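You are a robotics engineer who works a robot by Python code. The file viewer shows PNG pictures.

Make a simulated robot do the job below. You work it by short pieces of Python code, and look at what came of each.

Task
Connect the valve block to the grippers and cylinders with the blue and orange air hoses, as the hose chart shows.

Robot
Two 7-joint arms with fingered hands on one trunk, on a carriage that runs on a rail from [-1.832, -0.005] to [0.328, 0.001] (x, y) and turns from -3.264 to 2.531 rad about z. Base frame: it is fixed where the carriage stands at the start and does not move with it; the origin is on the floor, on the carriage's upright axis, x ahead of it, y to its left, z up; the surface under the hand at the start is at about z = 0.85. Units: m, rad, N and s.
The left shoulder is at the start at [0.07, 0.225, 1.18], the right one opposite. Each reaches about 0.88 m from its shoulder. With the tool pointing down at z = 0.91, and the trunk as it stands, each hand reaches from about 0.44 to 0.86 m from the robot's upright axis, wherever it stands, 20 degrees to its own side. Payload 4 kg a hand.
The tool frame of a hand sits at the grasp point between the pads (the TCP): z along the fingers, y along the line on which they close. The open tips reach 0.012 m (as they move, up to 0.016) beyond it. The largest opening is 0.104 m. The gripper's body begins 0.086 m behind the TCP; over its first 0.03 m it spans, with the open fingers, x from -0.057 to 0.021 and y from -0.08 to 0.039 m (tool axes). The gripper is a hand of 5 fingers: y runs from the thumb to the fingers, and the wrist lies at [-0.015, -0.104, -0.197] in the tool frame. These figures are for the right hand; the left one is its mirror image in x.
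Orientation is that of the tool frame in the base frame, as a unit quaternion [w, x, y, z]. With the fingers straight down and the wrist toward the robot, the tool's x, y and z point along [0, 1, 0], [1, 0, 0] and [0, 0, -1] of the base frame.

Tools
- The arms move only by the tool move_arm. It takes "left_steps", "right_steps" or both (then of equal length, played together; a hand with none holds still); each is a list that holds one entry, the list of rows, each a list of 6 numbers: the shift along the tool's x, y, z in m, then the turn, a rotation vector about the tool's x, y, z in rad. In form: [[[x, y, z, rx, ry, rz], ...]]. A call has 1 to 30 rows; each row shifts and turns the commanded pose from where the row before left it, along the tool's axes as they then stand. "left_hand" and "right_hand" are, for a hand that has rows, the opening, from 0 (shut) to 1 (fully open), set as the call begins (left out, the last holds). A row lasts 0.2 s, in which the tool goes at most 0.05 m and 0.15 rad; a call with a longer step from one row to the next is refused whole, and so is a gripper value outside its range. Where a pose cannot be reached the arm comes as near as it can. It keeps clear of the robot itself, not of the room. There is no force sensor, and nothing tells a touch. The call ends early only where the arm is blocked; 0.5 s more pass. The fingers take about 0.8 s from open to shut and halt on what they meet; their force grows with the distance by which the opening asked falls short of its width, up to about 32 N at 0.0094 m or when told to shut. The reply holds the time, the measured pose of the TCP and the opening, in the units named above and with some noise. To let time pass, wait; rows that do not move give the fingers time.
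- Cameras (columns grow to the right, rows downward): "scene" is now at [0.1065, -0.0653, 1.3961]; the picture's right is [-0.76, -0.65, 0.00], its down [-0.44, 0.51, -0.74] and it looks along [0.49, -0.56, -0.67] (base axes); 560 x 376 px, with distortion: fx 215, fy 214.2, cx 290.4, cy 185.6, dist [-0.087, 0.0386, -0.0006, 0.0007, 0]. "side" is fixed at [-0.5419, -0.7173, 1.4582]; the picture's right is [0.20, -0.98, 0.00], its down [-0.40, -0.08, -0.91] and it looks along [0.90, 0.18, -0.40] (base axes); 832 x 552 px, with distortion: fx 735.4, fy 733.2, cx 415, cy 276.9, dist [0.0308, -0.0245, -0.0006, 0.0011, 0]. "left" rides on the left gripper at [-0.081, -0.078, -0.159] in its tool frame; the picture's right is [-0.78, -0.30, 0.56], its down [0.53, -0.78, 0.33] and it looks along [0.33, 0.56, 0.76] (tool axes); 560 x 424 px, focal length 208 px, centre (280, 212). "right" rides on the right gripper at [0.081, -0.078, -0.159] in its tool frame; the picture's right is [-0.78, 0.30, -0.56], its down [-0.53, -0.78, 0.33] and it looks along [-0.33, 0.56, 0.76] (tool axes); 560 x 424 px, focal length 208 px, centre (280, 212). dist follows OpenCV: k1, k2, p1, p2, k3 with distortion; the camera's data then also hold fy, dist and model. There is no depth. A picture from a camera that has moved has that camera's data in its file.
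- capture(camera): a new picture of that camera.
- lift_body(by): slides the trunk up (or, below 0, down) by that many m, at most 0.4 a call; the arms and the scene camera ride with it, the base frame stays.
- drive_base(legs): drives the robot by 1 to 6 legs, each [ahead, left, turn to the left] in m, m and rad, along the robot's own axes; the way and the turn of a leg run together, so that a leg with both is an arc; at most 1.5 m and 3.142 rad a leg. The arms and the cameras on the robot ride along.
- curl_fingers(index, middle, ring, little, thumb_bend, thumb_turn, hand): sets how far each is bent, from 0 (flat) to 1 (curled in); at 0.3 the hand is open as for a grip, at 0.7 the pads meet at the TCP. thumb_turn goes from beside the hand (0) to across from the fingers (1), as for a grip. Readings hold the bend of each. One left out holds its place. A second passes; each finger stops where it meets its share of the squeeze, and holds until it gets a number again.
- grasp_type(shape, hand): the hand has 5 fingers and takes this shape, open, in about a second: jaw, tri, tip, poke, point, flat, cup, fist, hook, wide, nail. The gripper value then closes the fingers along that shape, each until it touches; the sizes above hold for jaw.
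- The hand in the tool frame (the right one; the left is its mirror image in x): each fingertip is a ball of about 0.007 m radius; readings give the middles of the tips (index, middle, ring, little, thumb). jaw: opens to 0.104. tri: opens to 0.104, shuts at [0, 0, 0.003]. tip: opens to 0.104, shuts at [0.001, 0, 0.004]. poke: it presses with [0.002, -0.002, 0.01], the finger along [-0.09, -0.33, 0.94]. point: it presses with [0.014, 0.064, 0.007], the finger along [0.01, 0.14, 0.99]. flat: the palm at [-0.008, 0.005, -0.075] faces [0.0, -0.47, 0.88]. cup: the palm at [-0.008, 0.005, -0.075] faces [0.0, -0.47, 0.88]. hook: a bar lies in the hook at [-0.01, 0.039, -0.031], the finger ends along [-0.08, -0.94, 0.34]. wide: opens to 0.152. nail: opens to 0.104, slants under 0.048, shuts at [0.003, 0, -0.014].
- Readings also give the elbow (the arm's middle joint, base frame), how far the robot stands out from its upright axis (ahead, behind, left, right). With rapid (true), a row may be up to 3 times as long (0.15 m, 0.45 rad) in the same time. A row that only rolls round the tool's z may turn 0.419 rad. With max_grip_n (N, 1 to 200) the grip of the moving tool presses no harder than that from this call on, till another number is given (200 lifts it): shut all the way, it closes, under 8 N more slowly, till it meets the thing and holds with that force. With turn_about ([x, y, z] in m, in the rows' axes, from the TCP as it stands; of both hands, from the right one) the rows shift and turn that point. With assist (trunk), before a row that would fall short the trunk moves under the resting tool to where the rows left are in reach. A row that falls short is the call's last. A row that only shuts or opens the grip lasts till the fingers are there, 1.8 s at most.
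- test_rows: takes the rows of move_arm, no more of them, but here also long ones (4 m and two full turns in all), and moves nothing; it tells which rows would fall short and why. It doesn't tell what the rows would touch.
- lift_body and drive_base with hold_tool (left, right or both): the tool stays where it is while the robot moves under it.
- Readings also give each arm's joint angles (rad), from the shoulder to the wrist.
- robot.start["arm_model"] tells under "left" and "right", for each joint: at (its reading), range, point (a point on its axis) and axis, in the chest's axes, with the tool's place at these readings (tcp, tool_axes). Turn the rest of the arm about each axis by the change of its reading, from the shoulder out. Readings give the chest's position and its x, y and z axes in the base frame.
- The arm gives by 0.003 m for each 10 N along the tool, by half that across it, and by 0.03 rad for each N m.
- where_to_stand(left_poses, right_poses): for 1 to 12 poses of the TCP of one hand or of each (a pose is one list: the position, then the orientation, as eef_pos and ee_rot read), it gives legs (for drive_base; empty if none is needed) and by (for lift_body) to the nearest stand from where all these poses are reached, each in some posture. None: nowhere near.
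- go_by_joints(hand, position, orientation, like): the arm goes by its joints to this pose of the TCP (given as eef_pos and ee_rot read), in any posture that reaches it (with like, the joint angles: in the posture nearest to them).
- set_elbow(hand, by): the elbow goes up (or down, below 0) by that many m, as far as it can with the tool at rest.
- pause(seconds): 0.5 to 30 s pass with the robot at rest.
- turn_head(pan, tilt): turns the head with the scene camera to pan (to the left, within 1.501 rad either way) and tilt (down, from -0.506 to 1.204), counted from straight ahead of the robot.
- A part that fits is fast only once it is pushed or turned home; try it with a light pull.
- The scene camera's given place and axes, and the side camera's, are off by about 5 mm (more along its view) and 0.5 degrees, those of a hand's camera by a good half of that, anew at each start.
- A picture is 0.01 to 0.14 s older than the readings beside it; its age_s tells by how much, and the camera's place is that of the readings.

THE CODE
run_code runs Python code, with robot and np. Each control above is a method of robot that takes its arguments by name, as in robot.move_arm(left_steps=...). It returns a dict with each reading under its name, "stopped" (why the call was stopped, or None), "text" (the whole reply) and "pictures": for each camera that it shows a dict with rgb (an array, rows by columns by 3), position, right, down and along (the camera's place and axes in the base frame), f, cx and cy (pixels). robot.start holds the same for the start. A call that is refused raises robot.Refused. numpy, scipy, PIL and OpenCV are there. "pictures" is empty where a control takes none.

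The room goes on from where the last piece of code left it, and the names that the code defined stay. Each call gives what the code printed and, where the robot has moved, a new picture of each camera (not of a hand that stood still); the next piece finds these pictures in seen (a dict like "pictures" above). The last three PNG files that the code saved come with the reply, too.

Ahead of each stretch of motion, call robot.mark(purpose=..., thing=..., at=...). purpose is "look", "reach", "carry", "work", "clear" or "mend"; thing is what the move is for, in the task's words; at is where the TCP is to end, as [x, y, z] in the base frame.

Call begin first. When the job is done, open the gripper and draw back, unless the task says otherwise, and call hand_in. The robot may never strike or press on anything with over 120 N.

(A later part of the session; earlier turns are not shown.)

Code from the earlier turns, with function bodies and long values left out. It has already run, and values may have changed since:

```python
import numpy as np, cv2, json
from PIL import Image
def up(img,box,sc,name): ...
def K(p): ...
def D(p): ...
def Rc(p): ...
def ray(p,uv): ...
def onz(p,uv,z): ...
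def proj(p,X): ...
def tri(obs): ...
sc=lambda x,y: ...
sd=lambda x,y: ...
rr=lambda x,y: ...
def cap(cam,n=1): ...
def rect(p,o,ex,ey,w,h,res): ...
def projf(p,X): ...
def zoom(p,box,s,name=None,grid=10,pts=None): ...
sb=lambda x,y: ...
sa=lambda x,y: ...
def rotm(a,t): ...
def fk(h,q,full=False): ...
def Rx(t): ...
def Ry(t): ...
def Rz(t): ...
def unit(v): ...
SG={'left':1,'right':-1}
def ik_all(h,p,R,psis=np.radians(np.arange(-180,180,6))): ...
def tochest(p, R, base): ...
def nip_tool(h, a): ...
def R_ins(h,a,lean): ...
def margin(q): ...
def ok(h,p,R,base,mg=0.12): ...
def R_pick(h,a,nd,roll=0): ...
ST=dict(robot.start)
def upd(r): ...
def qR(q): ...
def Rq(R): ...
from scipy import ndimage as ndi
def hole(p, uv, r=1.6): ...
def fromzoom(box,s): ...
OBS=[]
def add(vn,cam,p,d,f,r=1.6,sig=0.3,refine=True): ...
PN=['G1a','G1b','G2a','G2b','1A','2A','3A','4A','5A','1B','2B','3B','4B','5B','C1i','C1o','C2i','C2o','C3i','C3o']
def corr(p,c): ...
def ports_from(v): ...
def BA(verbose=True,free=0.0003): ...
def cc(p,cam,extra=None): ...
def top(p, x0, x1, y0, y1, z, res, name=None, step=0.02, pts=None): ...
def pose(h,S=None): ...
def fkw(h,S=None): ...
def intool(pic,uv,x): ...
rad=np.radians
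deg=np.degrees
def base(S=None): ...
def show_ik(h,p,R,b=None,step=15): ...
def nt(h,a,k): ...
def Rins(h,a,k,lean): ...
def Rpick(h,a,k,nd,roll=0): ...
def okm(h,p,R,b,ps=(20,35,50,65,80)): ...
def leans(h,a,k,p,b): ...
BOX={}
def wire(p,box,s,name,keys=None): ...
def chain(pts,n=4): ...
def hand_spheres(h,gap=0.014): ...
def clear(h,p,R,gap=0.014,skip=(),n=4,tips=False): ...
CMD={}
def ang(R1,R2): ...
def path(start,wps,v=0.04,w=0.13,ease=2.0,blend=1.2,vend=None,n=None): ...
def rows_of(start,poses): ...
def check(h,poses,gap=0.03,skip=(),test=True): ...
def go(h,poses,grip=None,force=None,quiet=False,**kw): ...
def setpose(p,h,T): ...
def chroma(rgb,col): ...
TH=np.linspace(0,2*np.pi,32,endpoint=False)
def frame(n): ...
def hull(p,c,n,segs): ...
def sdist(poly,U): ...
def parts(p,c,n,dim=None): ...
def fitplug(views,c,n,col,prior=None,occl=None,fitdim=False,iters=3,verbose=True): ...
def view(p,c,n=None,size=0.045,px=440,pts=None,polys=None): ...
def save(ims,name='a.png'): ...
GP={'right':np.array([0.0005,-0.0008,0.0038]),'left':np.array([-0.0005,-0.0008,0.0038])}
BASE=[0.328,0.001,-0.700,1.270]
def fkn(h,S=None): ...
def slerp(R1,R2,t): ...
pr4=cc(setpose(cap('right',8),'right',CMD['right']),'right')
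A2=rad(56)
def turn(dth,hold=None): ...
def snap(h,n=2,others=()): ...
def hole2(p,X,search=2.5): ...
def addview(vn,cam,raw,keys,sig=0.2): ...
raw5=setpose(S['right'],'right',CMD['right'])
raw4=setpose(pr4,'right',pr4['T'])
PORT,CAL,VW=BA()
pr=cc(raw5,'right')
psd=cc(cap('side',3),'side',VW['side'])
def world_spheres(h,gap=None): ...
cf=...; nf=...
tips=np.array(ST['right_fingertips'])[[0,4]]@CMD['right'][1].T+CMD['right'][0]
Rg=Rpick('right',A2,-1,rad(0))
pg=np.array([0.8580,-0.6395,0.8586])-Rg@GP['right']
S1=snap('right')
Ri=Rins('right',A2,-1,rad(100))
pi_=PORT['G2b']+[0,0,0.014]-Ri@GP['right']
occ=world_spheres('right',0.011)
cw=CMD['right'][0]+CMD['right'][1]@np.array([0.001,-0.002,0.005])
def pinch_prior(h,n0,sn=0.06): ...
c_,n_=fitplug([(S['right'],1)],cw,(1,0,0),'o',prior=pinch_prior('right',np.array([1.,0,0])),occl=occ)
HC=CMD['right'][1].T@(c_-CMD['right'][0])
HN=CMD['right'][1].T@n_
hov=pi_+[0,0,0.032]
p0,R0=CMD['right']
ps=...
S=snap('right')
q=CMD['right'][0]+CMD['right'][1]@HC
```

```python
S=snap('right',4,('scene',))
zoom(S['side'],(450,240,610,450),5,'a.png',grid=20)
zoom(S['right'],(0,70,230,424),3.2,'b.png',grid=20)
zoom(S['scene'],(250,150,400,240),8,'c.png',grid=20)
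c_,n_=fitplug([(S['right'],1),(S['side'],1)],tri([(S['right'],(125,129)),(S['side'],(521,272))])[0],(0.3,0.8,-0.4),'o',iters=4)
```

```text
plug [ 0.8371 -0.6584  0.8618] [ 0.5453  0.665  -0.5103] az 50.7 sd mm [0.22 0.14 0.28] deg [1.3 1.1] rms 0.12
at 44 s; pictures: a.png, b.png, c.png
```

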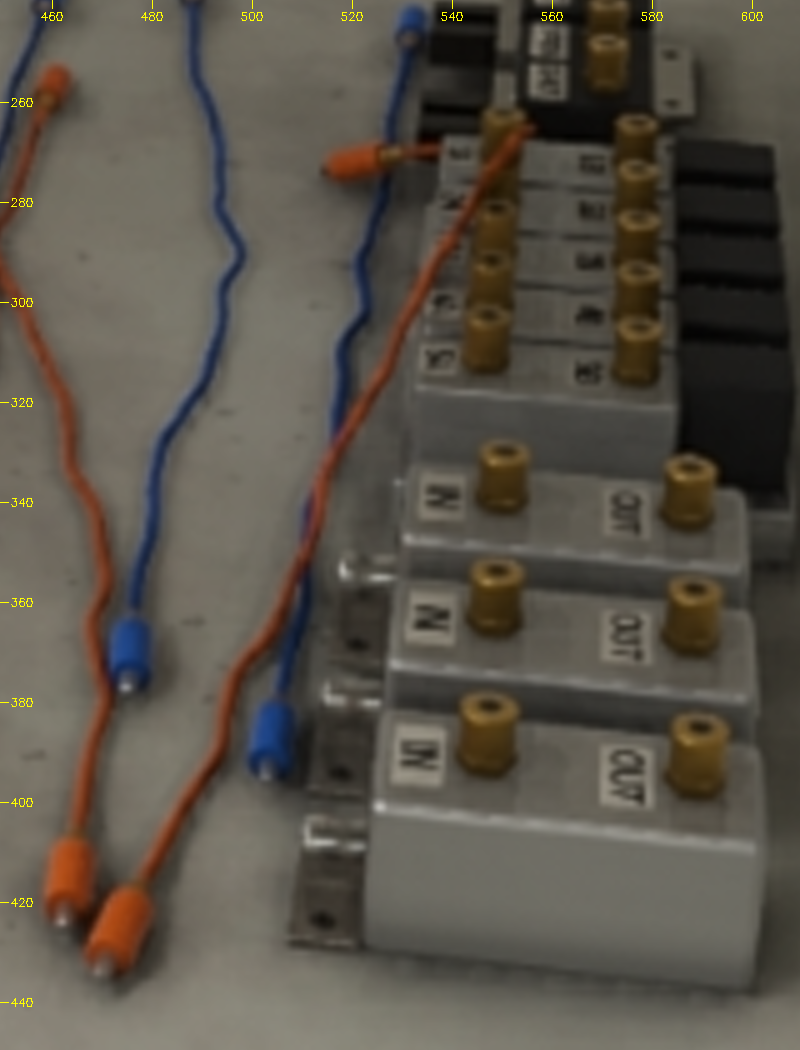

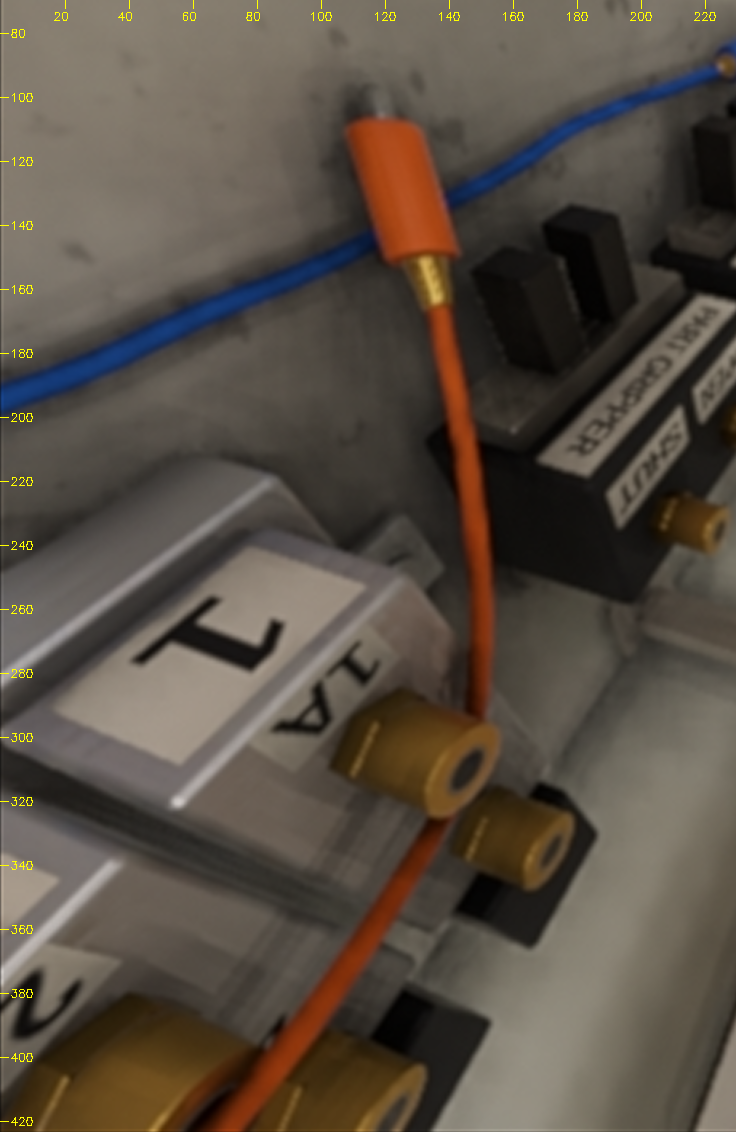

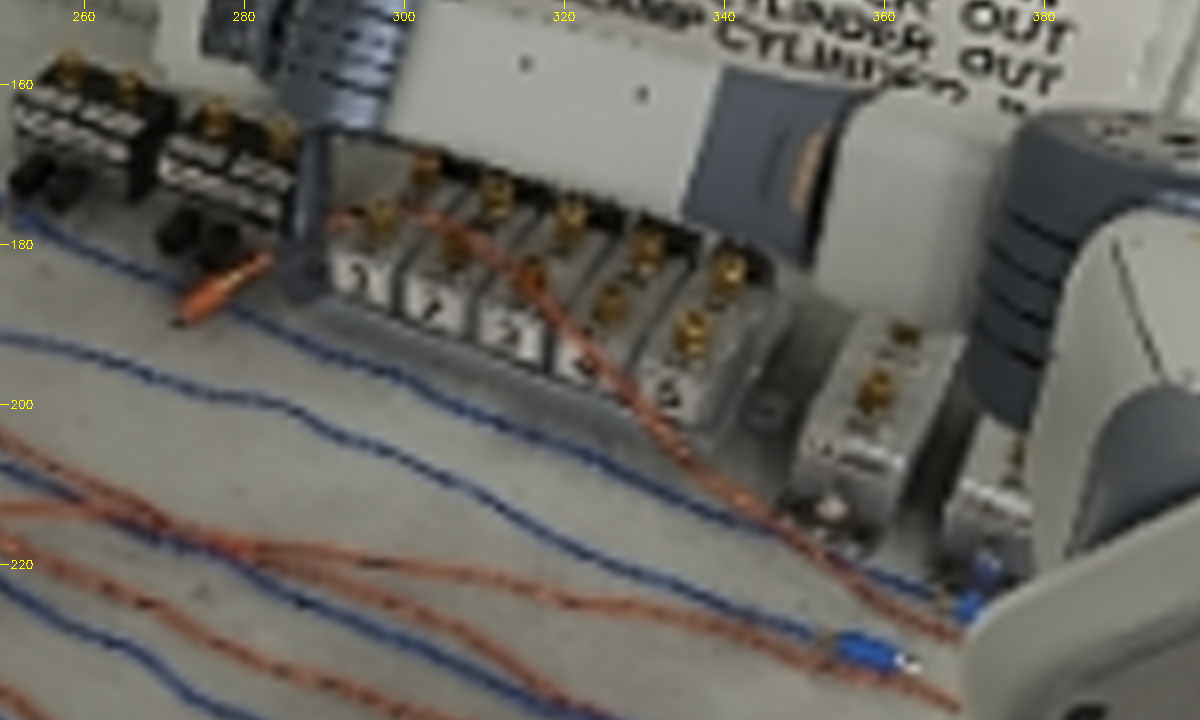

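```python
cT,nT=c_,n_
robot.mark(purpose='mend',thing='orange air hose, far plug',at=[float(x) for x in cT])
r=upd(robot.grasp_type(shape='tri',hand='right'))
print(ST['right_fingertips'],ST['right_bend'],ST['right_finger_gap'])
def hand_spheres(h,gap=0.014):
    e=(gap-0.014)/2
    parts={'index':chain([(0.006,0.014+e,0.004,.007),(0.007,0.024+.8*e,-0.011,.008),(0.009,0.032+.4*e,-0.036,.009),(0.012,0.022,-0.083,.011)]),
    'thumb':chain([(0,-0.014-e,0.003,.008),(0,-0.023-.75*e,-0.018,.010),(0,-0.032-.4*e,-0.053,.011),(0,-0.036,-0.095,.017)]),
    'mid':chain([(-0.011,0.014+e,0.004,.007),(-0.011,0.024+.8*e,-0.011,.008),(-0.010,0.033+.4*e,-0.036,.009),(-0.008,0.025,-0.083,.011)]),
    'ring':chain([(-0.025,-0.008,-0.052,.007),(-0.026,-0.003,-0.040,.008),(-0.028,0.025,-0.040,.009),(-0.028,0.022,-0.085,.011)]),
    'little':chain([(-0.037,-0.008,-0.057,.007),(-0.042,-0.008,-0.050,.008),(-0.045,0.016,-0.048,.009),(-0.047,0.015,-0.086,.011)]),
    'palm':np.vstack([chain([(0.008,0.015,-0.09,.015),(0.002,-0.045,-0.125,.022)]),chain([(-0.043,0.01,-0.092,.015),(-0.035,-0.05,-0.125,.022)])]),
    'wrist':chain([(-0.015,-0.062,-0.141,.040),(-0.015,-0.104,-0.197,.048)]),
    'cam':np.vstack([[(0.0856,-0.086,-0.170,.019)],chain([(0.075,-0.086,-0.170,.008),(0.02,-0.085,-0.172,.008)])])}
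    S=np.vstack(list(parts.values())); names=sum([[k]*len(v) for k,v in parts.items()],[])
    if h=='left': S=S*[-1,1,1,1]
    return S,names
def Rgrip(h,a,k,n,roll=0):
    n=unit(n); dn=np.array([0,0,-1.]); dn=unit(dn-n*(dn@n))
    z=n*np.cos(a)+dn*np.sin(a); x=k*SG[h]*(n*np.sin(a)-dn*np.cos(a)); R=np.stack([x,np.cross(z,x),z],1)
    return rotm(n,k*SG[h]*roll)@R    # roll>0: thumb side up
for a_ in(70,78):
  for roll in(0,-15,-30):
    R=Rgrip('right',rad(a_),-1,nT,rad(roll)); p=cT-R@np.array([-0.001,0.003,0.003])
    print(a_,roll,clear('right',p,R,0.023,tips=True),okm('right',p,R,BASE),(R@[-0.015,-0.104,-0.197]).round(2))
for a_ in(70,75,80):
  for k in('G2b','1B','4B'):
    R=Rins('right',rad(a_),-1,rad(100)); p=PORT[k]+[0,0,0.013]-R@np.array([-0.001,0,0.004]); print(a_,k,clear('right',p,R,0.011,skip=(k,)),okm('right',p,R,BASE))
```

```text
[[0.0079, 0.0579, 0.003], [-0.0085, 0.0557, 0.004], [-0.0248, -0.0071, -0.0545], [-0.0356, -0.0087, -0.0622], [0.0, -0.0584, 0.0024]] [0.31, 0.32, 0.95, 0.96, 0.34, 0.99] 0.097
70 0 [(-0.0049, 'G2jaw', 'mid'), (0.0025, 'table', 'index'), (0.024, 'G2', 'little'), (0.0324, 'V', 'little')] 5 [-0.07  0.08  0.2 ]
70 -15 [(-0.0012, 'table', 'thumb'), (-0.0001, 'G2jaw', 'mid'), (0.0277, 'V', 'little'), (0.0305, 'G2', 'little')] 5 [-0.11  0.1   0.17]
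70 -30 [(-0.0057, 'table', 'thumb'), (0.0032, 'G2jaw', 'mid'), (0.0233, 'V', 'little'), (0.0363, 'G2', 'little')] 5 [-0.15  0.1   0.13]
78 0 [(-0.0029, 'G2jaw', 'mid'), (0.0016, 'table', 'index'), (0.0301, 'G2', 'ring'), (0.0415, 'V', 'little')] 5 [-0.05  0.1   0.19]
78 -15 [(-0.0013, 'table', 'thumb'), (0.0016, 'G2jaw', 'mid'), (0.0368, 'V', 'little'), (0.0376, 'G2', 'mid')] 5 [-0.1   0.12  0.16]
78 -30 [(-0.0058, 'table', 'thumb'), (0.0037, 'G2jaw', 'mid'), (0.0325, 'V', 'little'), (0.0397, 'G2', 'mid')] 5 [-0.14  0.12  0.12]
70 G2b [(0.0168, 'G2a', 'index'), (0.0189, 'G2', 'index'), (0.0368, '1A', 'thumb'), (0.0399, 'G2jaw', 'index')] 5
70 1B [(0.0139, '1A', 'index'), (0.0152, '2B', 'thumb'), (0.0178, '2A', 'thumb'), (0.019, 'V', 'index')] 5
70 4B [(0.0123, '3A', 'index'), (0.014, '4A', 'index'), (0.015, '5B', 'thumb'), (0.017, '3B', 'index')] 5
75 G2b [(0.0163, 'G2a', 'index'), (0.0187, 'G2', 'index'), (0.0248, 'table', 'cam'), (0.0341, '1A', 'thumb')] 5
75 1B [(0.011, '1A', 'index'), (0.0139, '2A', 'thumb'), (0.0143, '2B', 'thumb'), (0.0188, 'V', 'index')] 5
75 4B [(0.0095, '3A', 'index'), (0.0115, '4A', 'index'), (0.0141, '5A', 'thumb'), (0.0142, '5B', 'thumb')] 5
80 G2b [(0.0084, 'table', 'cam'), (0.0158, 'G2a', 'index'), (0.0186, 'G2', 'index'), (0.0318, '1A', 'thumb')] 6
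80 1B [(0.0077, '1A', 'index'), (0.0097, '2A', 'thumb'), (0.0105, 'table', 'cam'), (0.0134, '2B', 'thumb')] 5
80 4B [(0.007, '3A', 'index'), (0.0081, '4A', 'index'), (0.0099, '5A', 'thumb'), (0.0108, 'table', 'cam')] 6
at 45 s; pictures: scene, right, side
```

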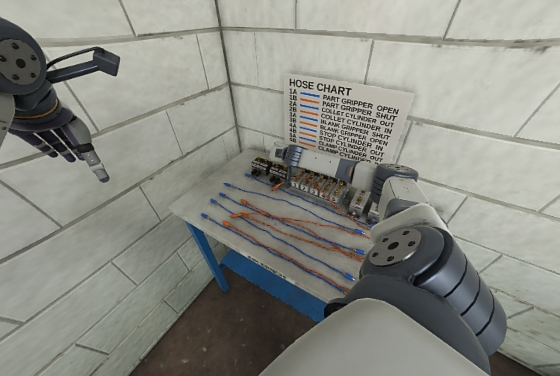

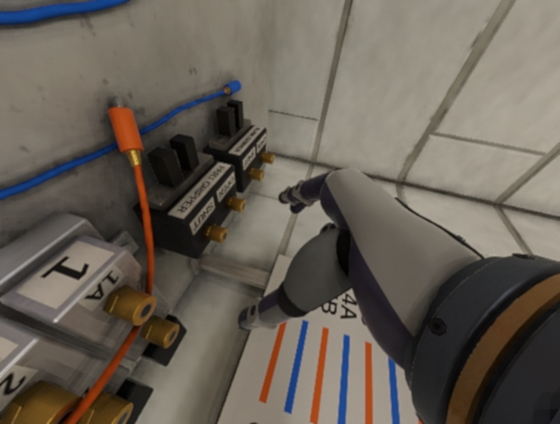

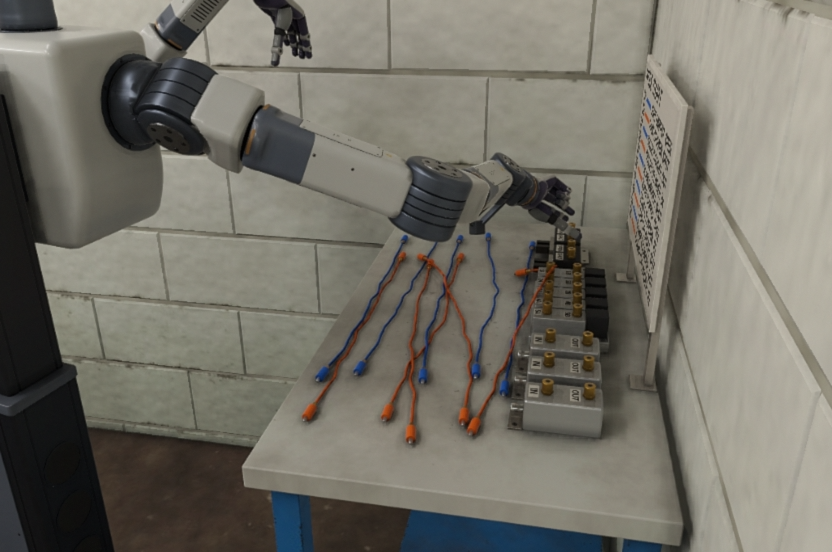

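```python
A3=rad(77)
Rg=Rgrip('right',A3,-1,nT,rad(-12)); pg=cT-Rg@np.array([0.0,0.003,0.004])
print(clear('right',pg,Rg,0.023,tips=True))
pre=pg-Rg[:,2]*0.03+[0,0.003,0]
p0,R0=CMD['right']
ps=path(CMD['right'],[(np.array([0.835,-0.68,0.985]),slerp(R0,Rg,0.5)),(pre-Rg[:,2]*0.03,Rg),(pre,Rg,0.02)])
check('right',ps,0.04)
r=go('right',ps,grip=0.21)
print(ST['right_fingertips'],ST['right_bend'])
S=snap('right')
c_,n_=fitplug([(S['right'],1),(S['side'],1)],cT,nT,'o',occl=world_spheres('right'))
tips=np.array(ST['right_fingertips'])[[0,1,4]]@CMD['right'][1].T+CMD['right'][0]
save([view(S['right'],c_,n_,0.05,600,tips),view(S['side'],c_,n_,0.06,600,tips)])
```

```text
[(0.0002, 'G2jaw', 'mid'), (0.0009, 'table', 'thumb'), (0.0362, 'G2', 'mid'), (0.0366, 'V', 'little')]
11 rows; clearance [((0.0146, 'G2jaw', 'mid'), 10), ((0.0189, 'G2jaw', 'mid'), 9), ((0.0322, 'G2jaw', 'mid'), 8)]
every row is in reach
right fingertips at the last pose, as now bent (base frame): [[0.889, -0.668, 0.899], [0.878, -0.682, 0.903], [0.816, -0.637, 0.951], [0.81, -0.643, 0.961], [0.786, -0.61, 0.882]]
t=49.6 right at [ 0.8339 -0.6399  0.8923] meas-cmd [-1.7055  1.857  -0.7044] [-0.01  0.03 -0.08] fk-cmd [-0.5  1.2 -0.3] gap 0.0211 q [0.525, 0.881, -0.562, 1.393, 0.211, -1.058, 0.721] elbow [0.4278, -0.5097, 1.083] chest z 1.2696
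[[0.0081, 0.0177, 0.0042], [-0.0096, 0.0174, 0.0025], [-0.0253, -0.0065, -0.0567], [-0.0356, -0.0087, -0.0622], [0.0002, -0.0188, 0.0033]] [0.61, 0.62, 0.95, 0.96, 0.62, 1.0]
plug [ 0.8389 -0.6601  0.8617] [ 0.4873  0.7266 -0.4844] az 56.2 sd mm [0.19 0.3  0.26] deg [1.6 1.9] rms 0.17
at 50 s; pictures: scene, right, side, a.png
```

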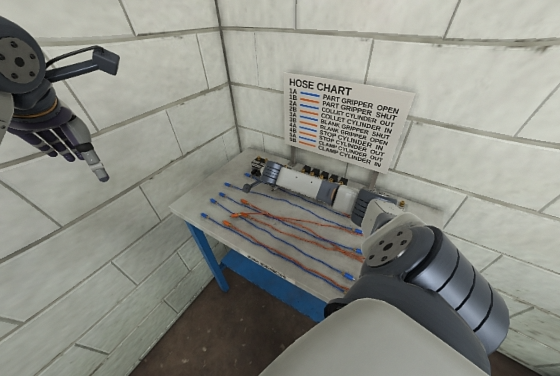

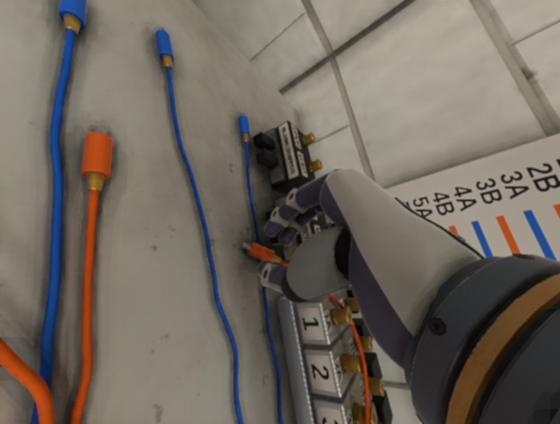

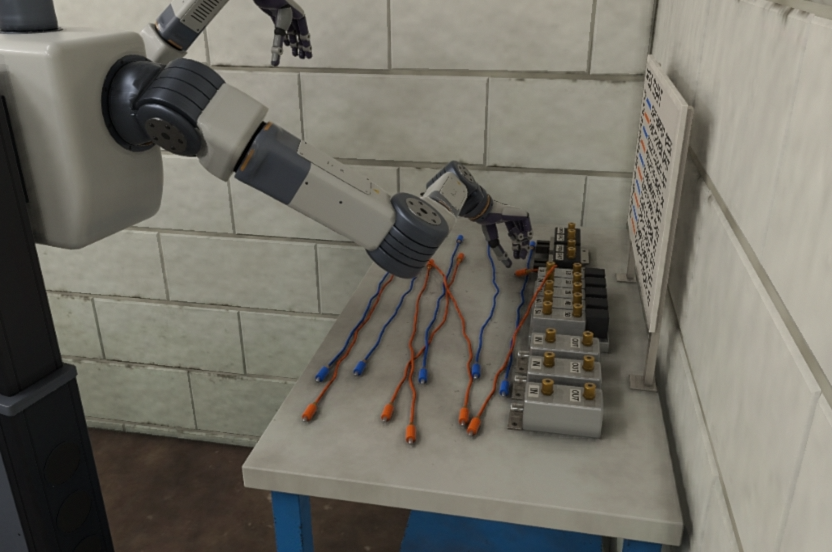

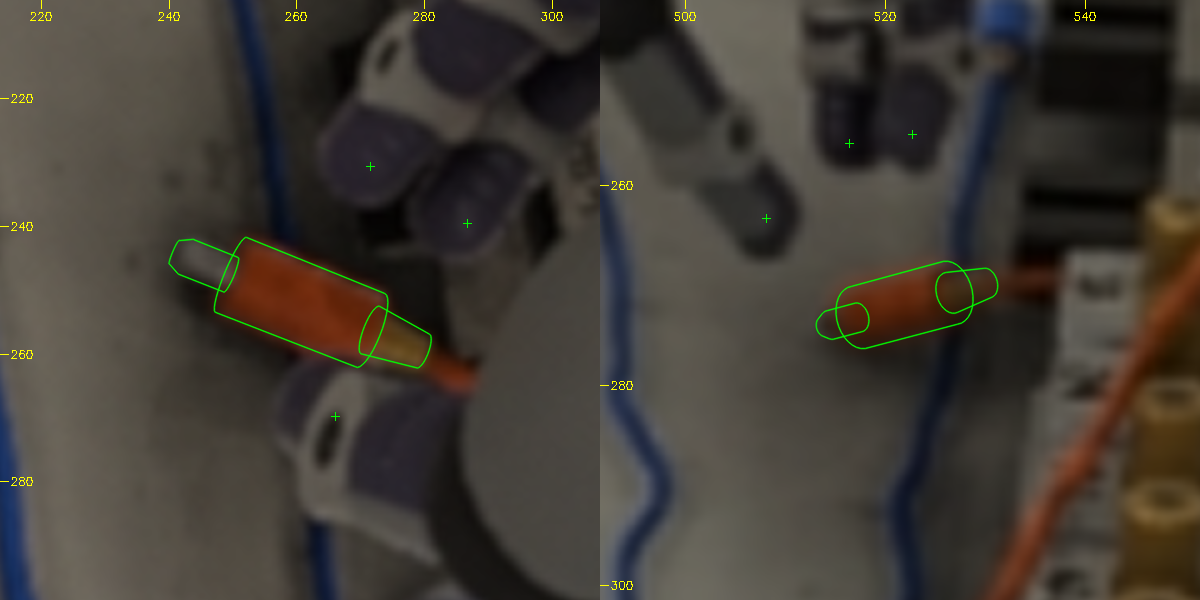

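```python
cT,nT=c_,unit(n_+unit([0.5453,0.665,-0.5103])*0.5)
Rg=Rgrip('right',A3,-1,nT,rad(-10)); pg=cT-Rg@np.array([0.0015,0.0015,0.004])
print(clear('right',pg,Rg,0.021,tips=True))
r=go('right',path(CMD['right'],[(pg-Rg[:,2]*0.01,Rg,0.012),(pg,Rg,0.007)]))
def ft(h): 
    f=np.array(ST[h+'_fingertips'])*1e3; print(' tips idx',f[0],'mid',f[1],'thumb',f[4],'bend',ST[h+'_bend'])
ft('right')
r=go('right',[CMD['right']],grip=0.0,force=10); ft('right')
S1=snap('right')
r=go('right',path(CMD['right'],[(pg+[0,0.004,0.04],Rg,0.008)])); ft('right')
S=snap('right')
def inhand(h,S,col,c0=None,n0=None,side=True,show=True,extra=(),size=0.04):
    p,R=CMD[h]; f=np.array(ST[h+'_fingertips']); m=p+R@((f[0]+f[1])/4+f[4]/2)
    c0=m if c0 is None else p+R@c0; n0w=R@n0
    def prior(c,n):
        d=m-c; d=d-n*(d@n); return np.r_[d/0.002,(n-n0w)/0.15]
    vs=[(S[h],1)]+([(S['side'],1)] if side else [])+[(S[e],1) for e in extra]
    c,n=fitplug(vs,c0,n0w,col,prior=prior,occl=world_spheres(h,0.011),iters=4)
    hc,hn=R.T@(c-p),R.T@n; print(' in hand mm',(hc*1e3).round(1),'n',hn.round(3),'a',deg(np.arctan2(abs(hn[0]),hn[2])).round(1))
    if show: save([view(v,c,n,size if v is S[h] else size*1.3,520) for v,_ in vs]+([] if side else [view(S['side'],c,n,size*1.3,520)]))
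    return hc,hn
HC,HN=inhand('right',S,'o',None,nt('right',A3,-1))
save([view(S1['right'],pg,None,0.04,520),view(S1['side'],pg,None,0.05,520)],'b.png')
```

```text
[(-0.003, 'G2jaw', 'mid'), (0.0022, 'table', 'thumb'), (0.0317, 'G2', 'ring'), (0.0349, 'V', 'little')]
t=51.3 right at [ 0.8368 -0.6559  0.8693] meas-cmd [-0.1328  3.3768  3.5769] [-0.45 -0.17  0.19] fk-cmd [0.6 3.4 3.7] gap 0.0206 q [0.534, 0.871, -0.569, 1.276, 0.278, -0.923, 0.637] elbow [0.4264, -0.5041, 1.082] chest z 1.2694
 tips idx [ 8.1 17.7  4.2] mid [-9.2 16.3  3.5] thumb [  0.2 -18.8   3.3] bend [0.61, 0.64, 0.95, 0.96, 0.62, 1.0]
t=52.7 right at [ 0.8384 -0.6569  0.8689] meas-cmd [1.4672 2.3768 3.1769] [-0.45 -0.17  0.19] fk-cmd [0.9 1.7 3.4] gap 0.0054 q [0.536, 0.871, -0.569, 1.272, 0.279, -0.922, 0.635] elbow [0.4287, -0.5059, 1.0797] chest z 1.2694
 tips idx [8.3 8.9 3.4] mid [-9.1  9.8  5. ] thumb [ -0.6 -11.8   2.9] bend [0.68, 0.68, 0.98, 0.99, 0.68, 1.0]
t=54.8 right at [ 0.8376 -0.6552  0.9059] meas-cmd [0.6672 0.0768 0.1769] [-0.24 -0.07  0.12] fk-cmd [-2.1 -1.7  0.4] gap 0.0 q [0.567, 0.927, -0.576, 1.361, 0.337, -1.011, 0.627] elbow [0.4272, -0.5174, 1.0976] chest z 1.2695
 tips idx [8.8 3.  4. ] mid [-8.5  2.6  4.1] thumb [ 0.2 -3.9  1.4] bend [0.71, 0.71, 1.0, 1.0, 0.7, 1.0]
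plug [ 0.8267 -0.6096  0.919 ] [-0.0164  0.9891  0.1462] az 90.9 sd mm [1.73 2.26 2.33] deg [9.2 8.6] rms 0.13 
 in hand mm [ 27.3 -29.7 -27.2] n [ 0.741 -0.491 -0.459] a 121.8
at 55 s; pictures: scene, right, side, a.png, b.png
```

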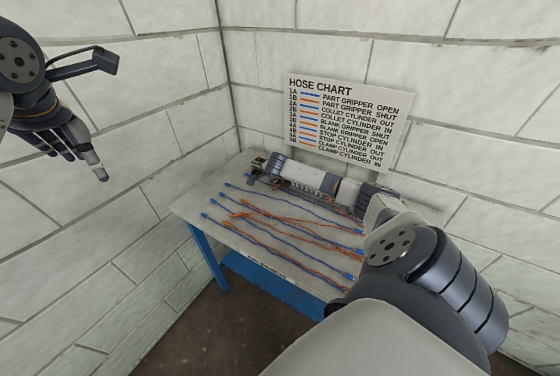

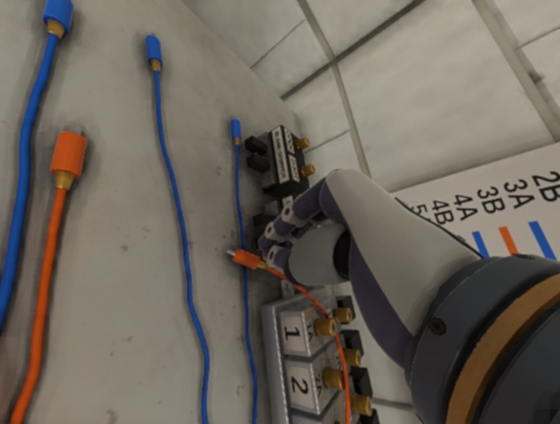

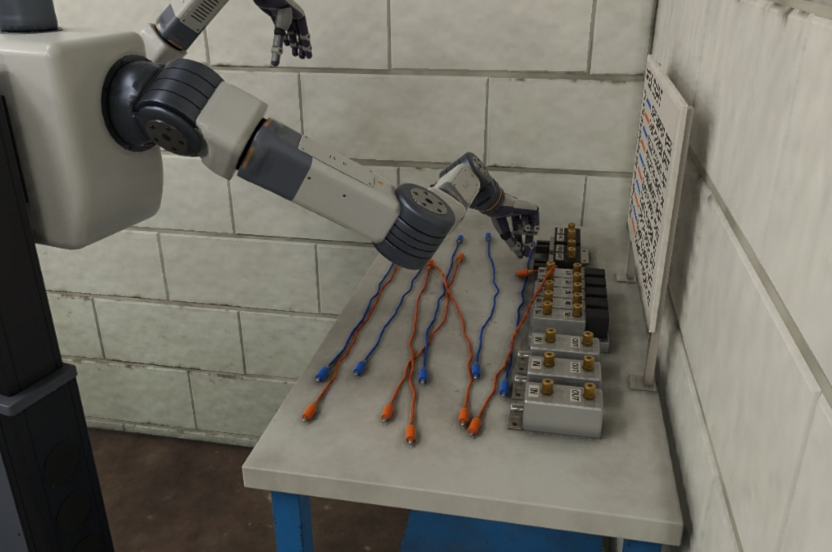

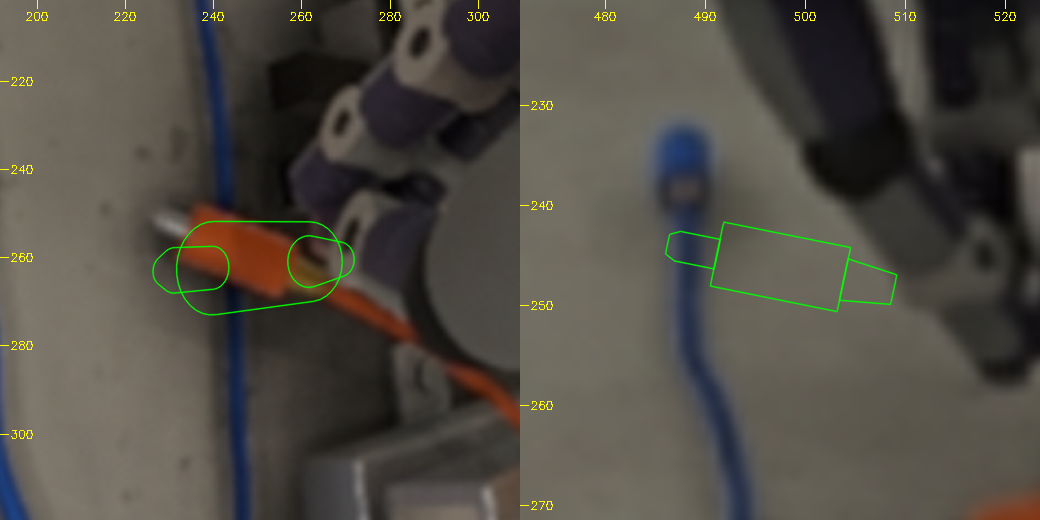

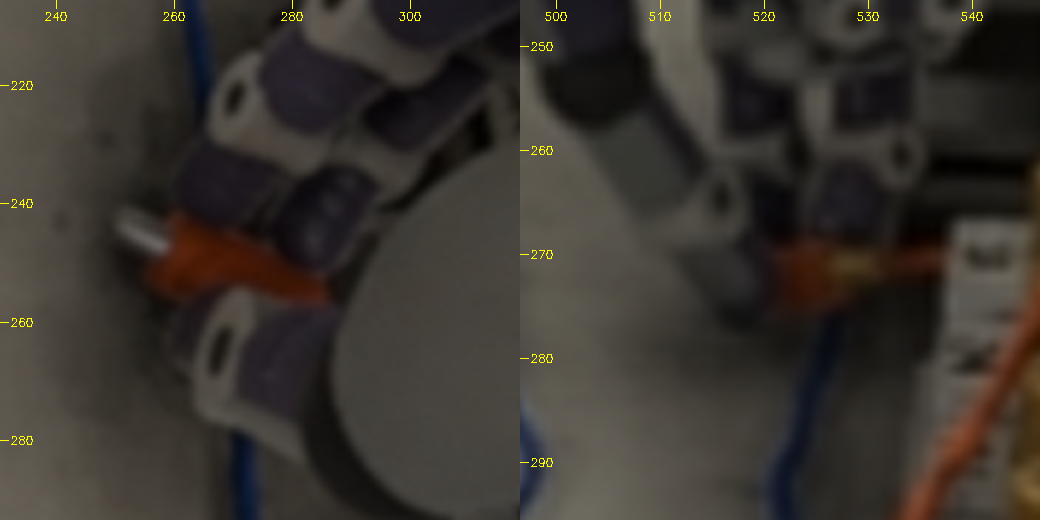

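```python
S=snap('right',4)
c_,n_=fitplug([(S['right'],1),(S['side'],1)],cT,nT,'o',occl=world_spheres('right',0.0),iters=5)
def wireim(p,box,s,keys,gam=0.55):
    q=dict(p); q['rgb']=(255*(p['rgb']/255.)**gam).astype(np.uint8); im=zoom(q,box,s,grid=20)
    for k in keys:
        b=BOX[k]; c=np.array([[b[i],b[2+j],b[4+l]] for i in(0,1) for j in(0,1) for l in(0,1)]); uv=(projf(p,c)-box[:2]+.5)*s-.5
        for i in range(8):
            for m in(1,2,4):
                if not i&m: cv2.line(im,tuple(uv[i].round().astype(int)),tuple(uv[i|m].round().astype(int)),(0,255,0),1)
    return im
Rv=Rins('right',A2,-1,rad(100)); 
im1=wireim(pr,(160,160,320,260),5,['G1jaw','G2jaw']); im2=wireim(S['right'],(200,120,360,300),5,['G1jaw','G2jaw'])
Image.fromarray(np.vstack([im1,im2])).save('b.png')
save([view(S['right'],c_,n_,0.05,600),view(S['side'],c_,n_,0.06,600)])
```

```text
plug [ 0.8361 -0.6625  0.8616] [ 0.4494  0.7856 -0.4254] az 60.2 sd mm [0.16 0.27 0.24] deg [1.4 2. ] rms 0.19
at 59 s; pictures: b.png, a.png
```

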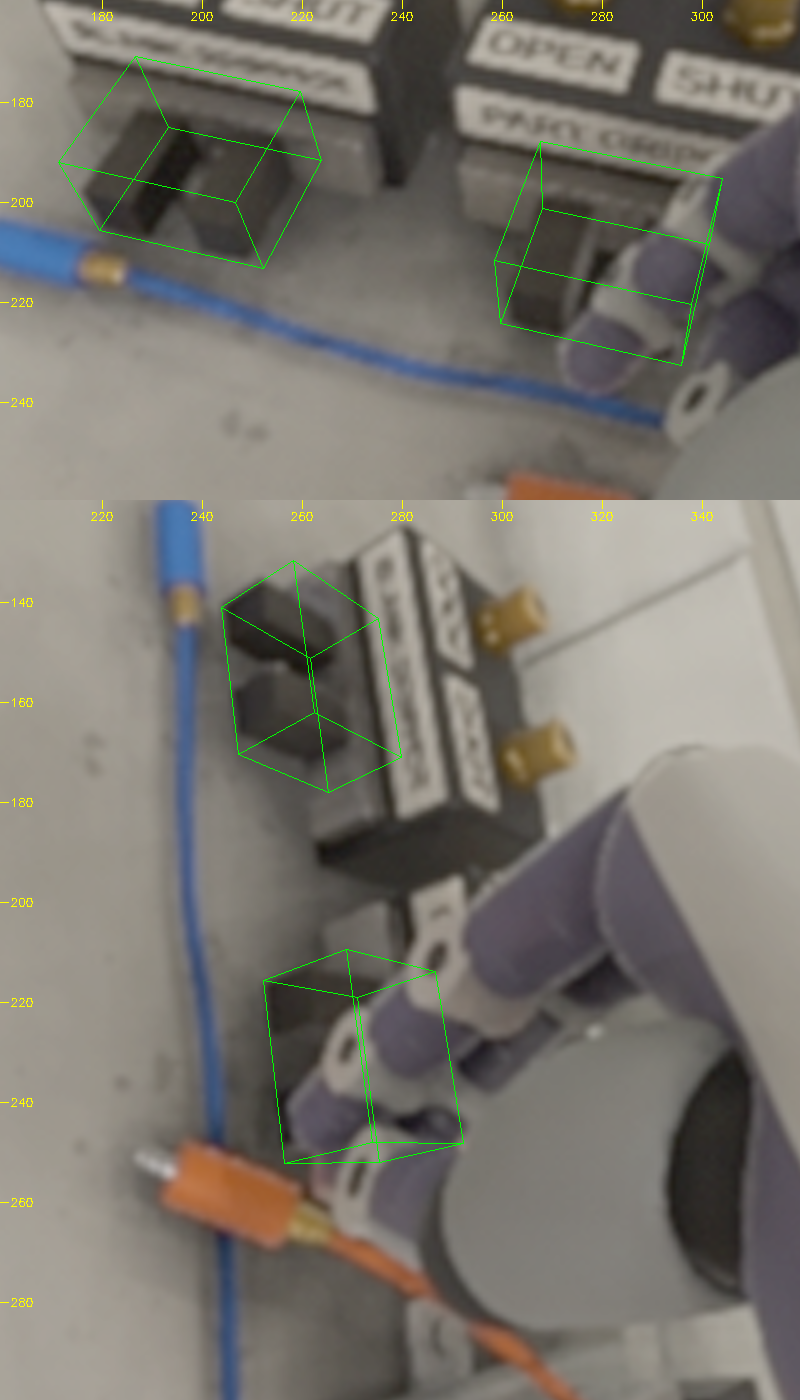

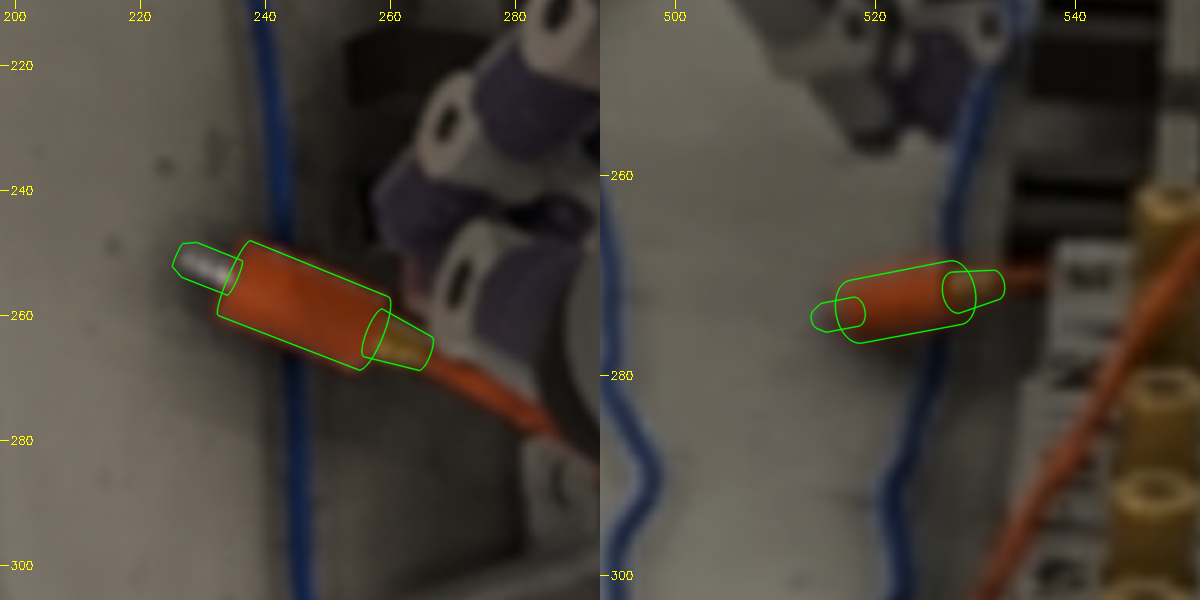

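```python
for n in('G1','G2'):
    x=(PORT[n+'a'][0]+PORT[n+'b'][0])/2; BOX[n+'jaw']=(x-.020,x+.020,-0.719,-0.684,0.858,0.877)
def dirv(az,pitch=0): return np.array([np.cos(rad(az))*np.cos(rad(pitch)),np.sin(rad(az))*np.cos(rad(pitch)),np.sin(rad(pitch))])
Ra=Rgrip('right',A3,-1,dirv(62,-20),rad(-8)); pa=np.array([0.8361,-0.6625,0.8625])+dirv(61)*0.010-Ra@np.array([0,0.003,0.004])
Rb=Rgrip('right',A3,-1,dirv(70,-22),rad(-3)); pb=np.array([0.818,-0.640,0.8625])+dirv(70)*0.006-Rb@np.array([0,0.004,0.004])
print(clear('right',pa,Ra,0.024,tips=True),clear('right',pb,Rb,0.024,tips=True))
ps=path(CMD['right'],[(pa+[0,0,0.018],Ra,0.012),(pa,Ra,0.008),(pb,Rb,0.01)],ease=1.0)
r=go('right',ps,grip=0.23); ft('right')
S=snap('right',3)
c_,n_=fitplug([(S['right'],1),(S['side'],1)],(0.818,-0.640,0.8615),dirv(70,-22),'o',occl=world_spheres('right'),iters=5)
print(CMD['right'][1].T@(c_-CMD['right'][0]),CMD['right'][1].T@n_)
save([view(S['right'],c_,n_,0.05,600),view(S['side'],c_,n_,0.06,600)])
```

```text
[(0.0026, 'table', 'thumb'), (0.005, 'G2jaw', 'mid'), (0.0263, 'G2', 'little'), (0.0303, 'V', 'little')] [(0.0044, 'table', 'thumb'), (0.0267, 'G2jaw', 'mid'), (0.0343, 'V', 'little'), (0.0432, 'G2', 'little')]
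t=62.6 right at [ 0.8158 -0.6325  0.8676] meas-cmd [-0.4933 -0.0866  1.3483] [0.04 0.05 0.14] fk-cmd [-1.4 -1.6  0.9] gap 0.0223 q [0.494, 1.004, -0.586, 1.335, 0.723, -0.813, 0.34] elbow [0.401, -0.5309, 1.1106] chest z 1.2694
 tips idx [ 8.9 18.2  4.2] mid [-9.1 19.1  3.9] thumb [ -0.1 -19.3   2.7] bend [0.6, 0.61, 0.95, 0.96, 0.61, 1.0]
plug [ 0.8184 -0.6465  0.8623] [ 0.2215  0.8821 -0.4158] az 75.9 sd mm [0.2  0.55 0.34] deg [1.6 2.2] rms 0.13 
[-0.0118  0.0064  0.0061] [ 0.9597 -0.0958  0.2643]
at 63 s; pictures: scene, right, side, a.png
```

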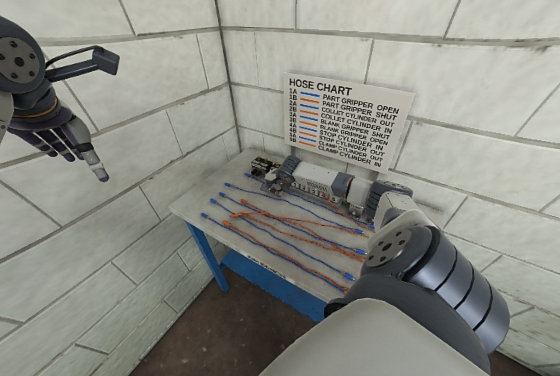

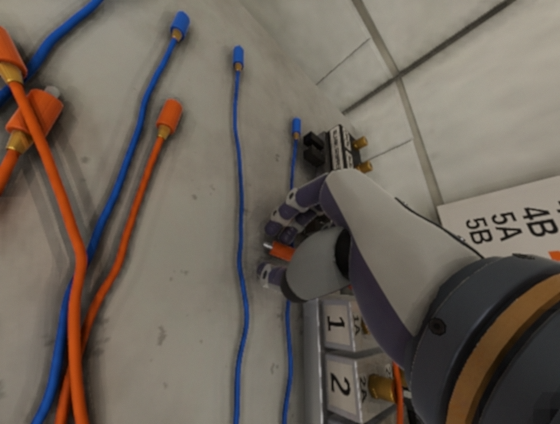

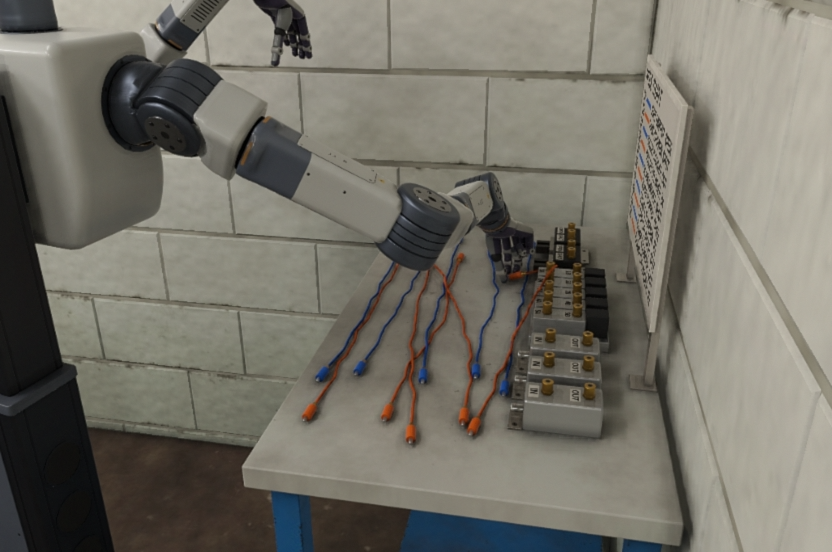

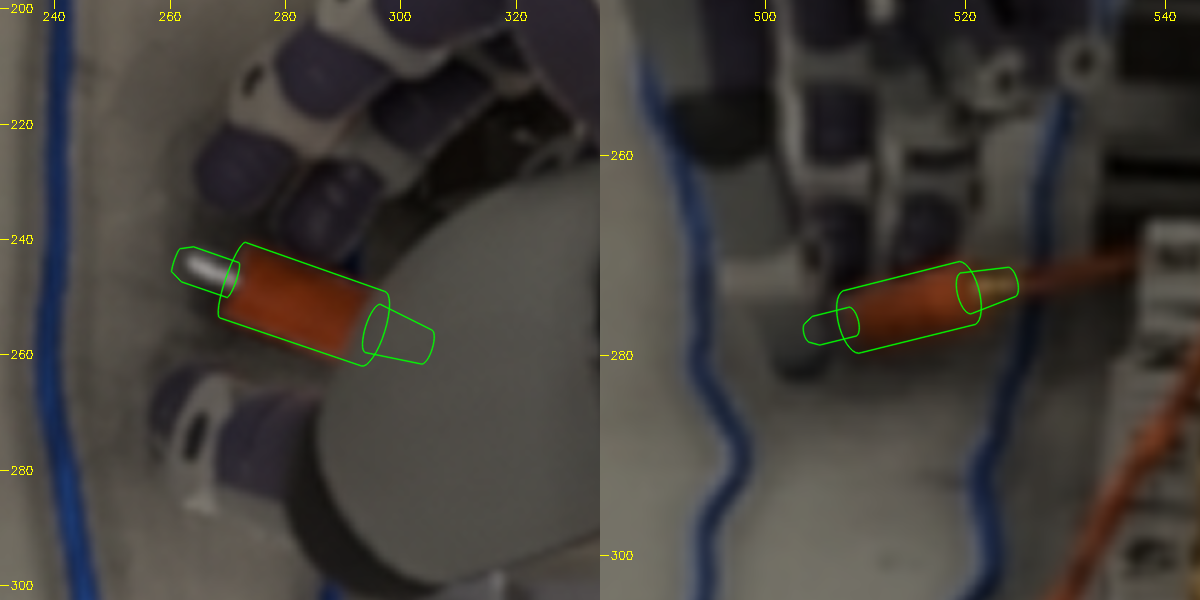

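```python
A3=rad(79)
Rg=Rgrip('right',A3,-1,dirv(75,-24),0); pg=c_-Rg@np.array([0.001,0.003,0.0025])
print(clear('right',pg,Rg,0.023,tips=True))
r=go('right',path(CMD['right'],[(pg,Rg,0.006)],ease=1.0)); ft('right')
r=go('right',[CMD['right']],grip=0.0,force=10); ft('right')
S=snap('right')
HC,HN=inhand('right',S,'o',None,nt('right',A3,-1))
```

```text
[(0.0028, 'table', 'index'), (0.0153, 'G2jaw', 'mid'), (0.0287, 'V', 'little'), (0.0339, 'G2', 'little')]
t=63.8 right at [ 0.8142 -0.6463  0.8659] meas-cmd [-1.202  -0.2015  0.8946] [-0.11 -0.04  0.2 ] fk-cmd [-0.9 -1.   0.4] gap 0.0223 q [0.55, 0.993, -0.625, 1.274, 0.756, -0.831, 0.199] elbow [0.4123, -0.5264, 1.1115] chest z 1.2695
 tips idx [ 8.9 18.2  4.2] mid [-9.1 19.1  3.9] thumb [ -0.1 -19.3   2.7] bend [0.6, 0.61, 0.95, 0.96, 0.61, 1.0]
t=65.4 right at [ 0.8141 -0.6464  0.8657] meas-cmd [-1.302  -0.3015  0.6946] [-0.11 -0.04  0.2 ] fk-cmd [-1.3 -2.1  0.8] gap 0.0079 q [0.55, 0.995, -0.625, 1.274, 0.756, -0.831, 0.201] elbow [0.4119, -0.5274, 1.1128] chest z 1.2695
 tips idx [9.  9.1 3.7] mid [-9.6 11.2  4.5] thumb [  0.5 -13.    2.8] bend [0.68, 0.67, 0.99, 1.0, 0.66, 1.0]
plug [ 0.8153 -0.6468  0.8618] [ 0.0151  0.9268 -0.3753] az 89.1 sd mm [0.41 0.57 0.76] deg [2.5 5.2] rms 0.07 
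 in hand mm [0.  0.1 3.3] n [ 0.96  -0.225  0.163] a 80.3
at 65 s; pictures: scene, right, side, a.png
```

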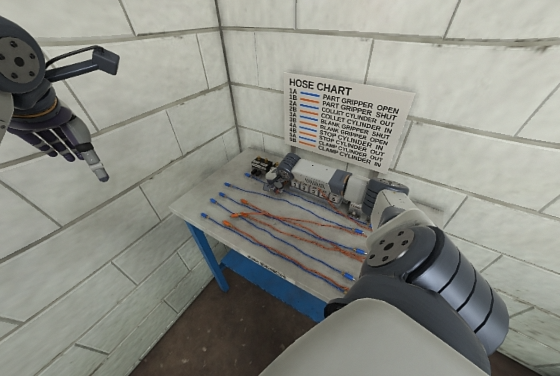

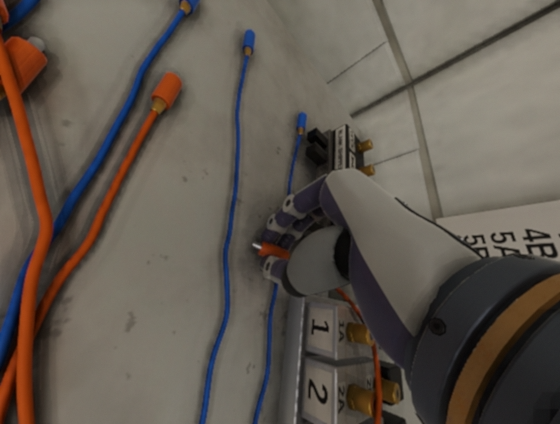

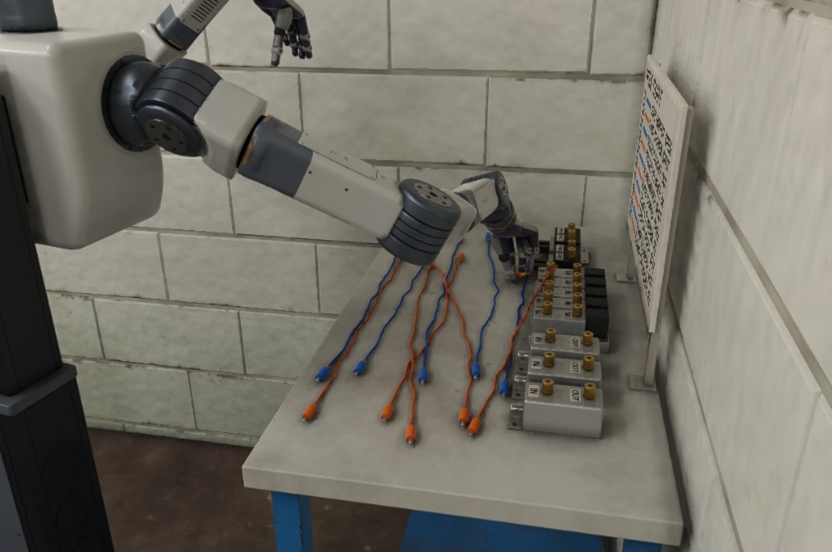

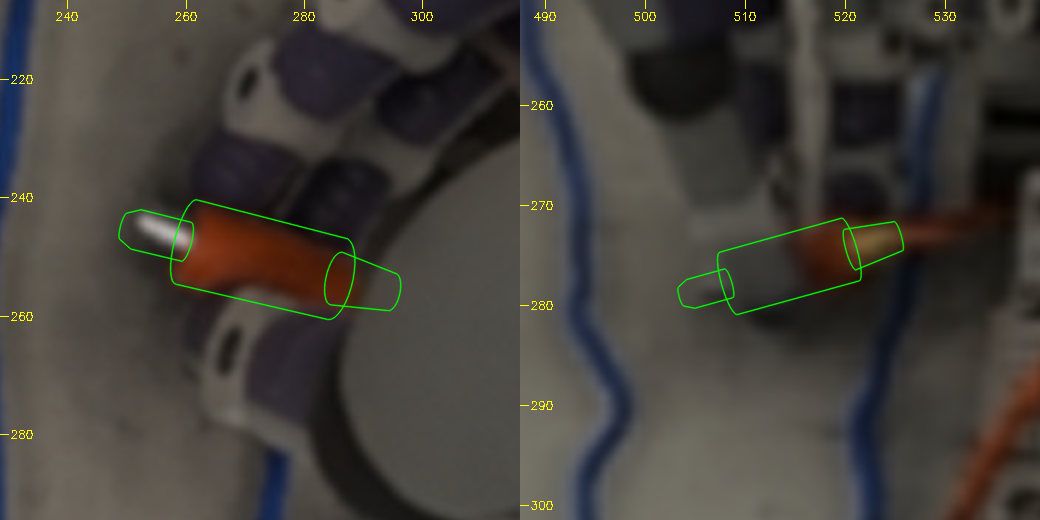

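```python
Ri=Rins('right',A3,-1,rad(100)); pi_=PORT['G2b']+[0,0,0.013]-Ri@np.array([0,0,0.0035])
robot.mark(purpose='carry',thing='orange air hose to PART GRIPPER SHUT',at=[float(x) for x in pi_])
p0,R0=CMD['right']; print(deg(ang(R0,Ri)))
S0=S
r=go('right',path(CMD['right'],[(p0+[0.002,0,0.02],R0,0.008),(p0+[0.01,-0.005,0.075],slerp(R0,Ri,0.15),0.015)],w=0.07)); ft('right')
S=snap('right')
def crop(S,h='right'):
    q=dict(S[h]); q['rgb']=(255*(q['rgb']/255.)**0.7).astype(np.uint8)
    return zoom(q,(240,220,305,285) if h=='right' else (255,220,320,285),8,grid=10)
save([crop(S0),crop(S),view(S['side'],CMD['right'][0],None,0.06,520)])
```

```text
70.07215312513955
t=67.6 right at [ 0.8249 -0.6515  0.9418] meas-cmd [-0.502  -0.4015  1.7946] [0.03 0.1  0.35] fk-cmd [-1.5 -1.3  1. ] gap 0.0078 q [0.62, 1.054, -0.628, 1.433, 0.635, -0.969, 0.202] elbow [0.4093, -0.5396, 1.1306] chest z 1.2695
 tips idx [9.  9.1 3.7] mid [-8.5 10.4  4.1] thumb [  0.5 -13.    2.8] bend [0.68, 0.67, 1.0, 1.0, 0.66, 1.0]
at 68 s; pictures: scene, right, side, a.png
```

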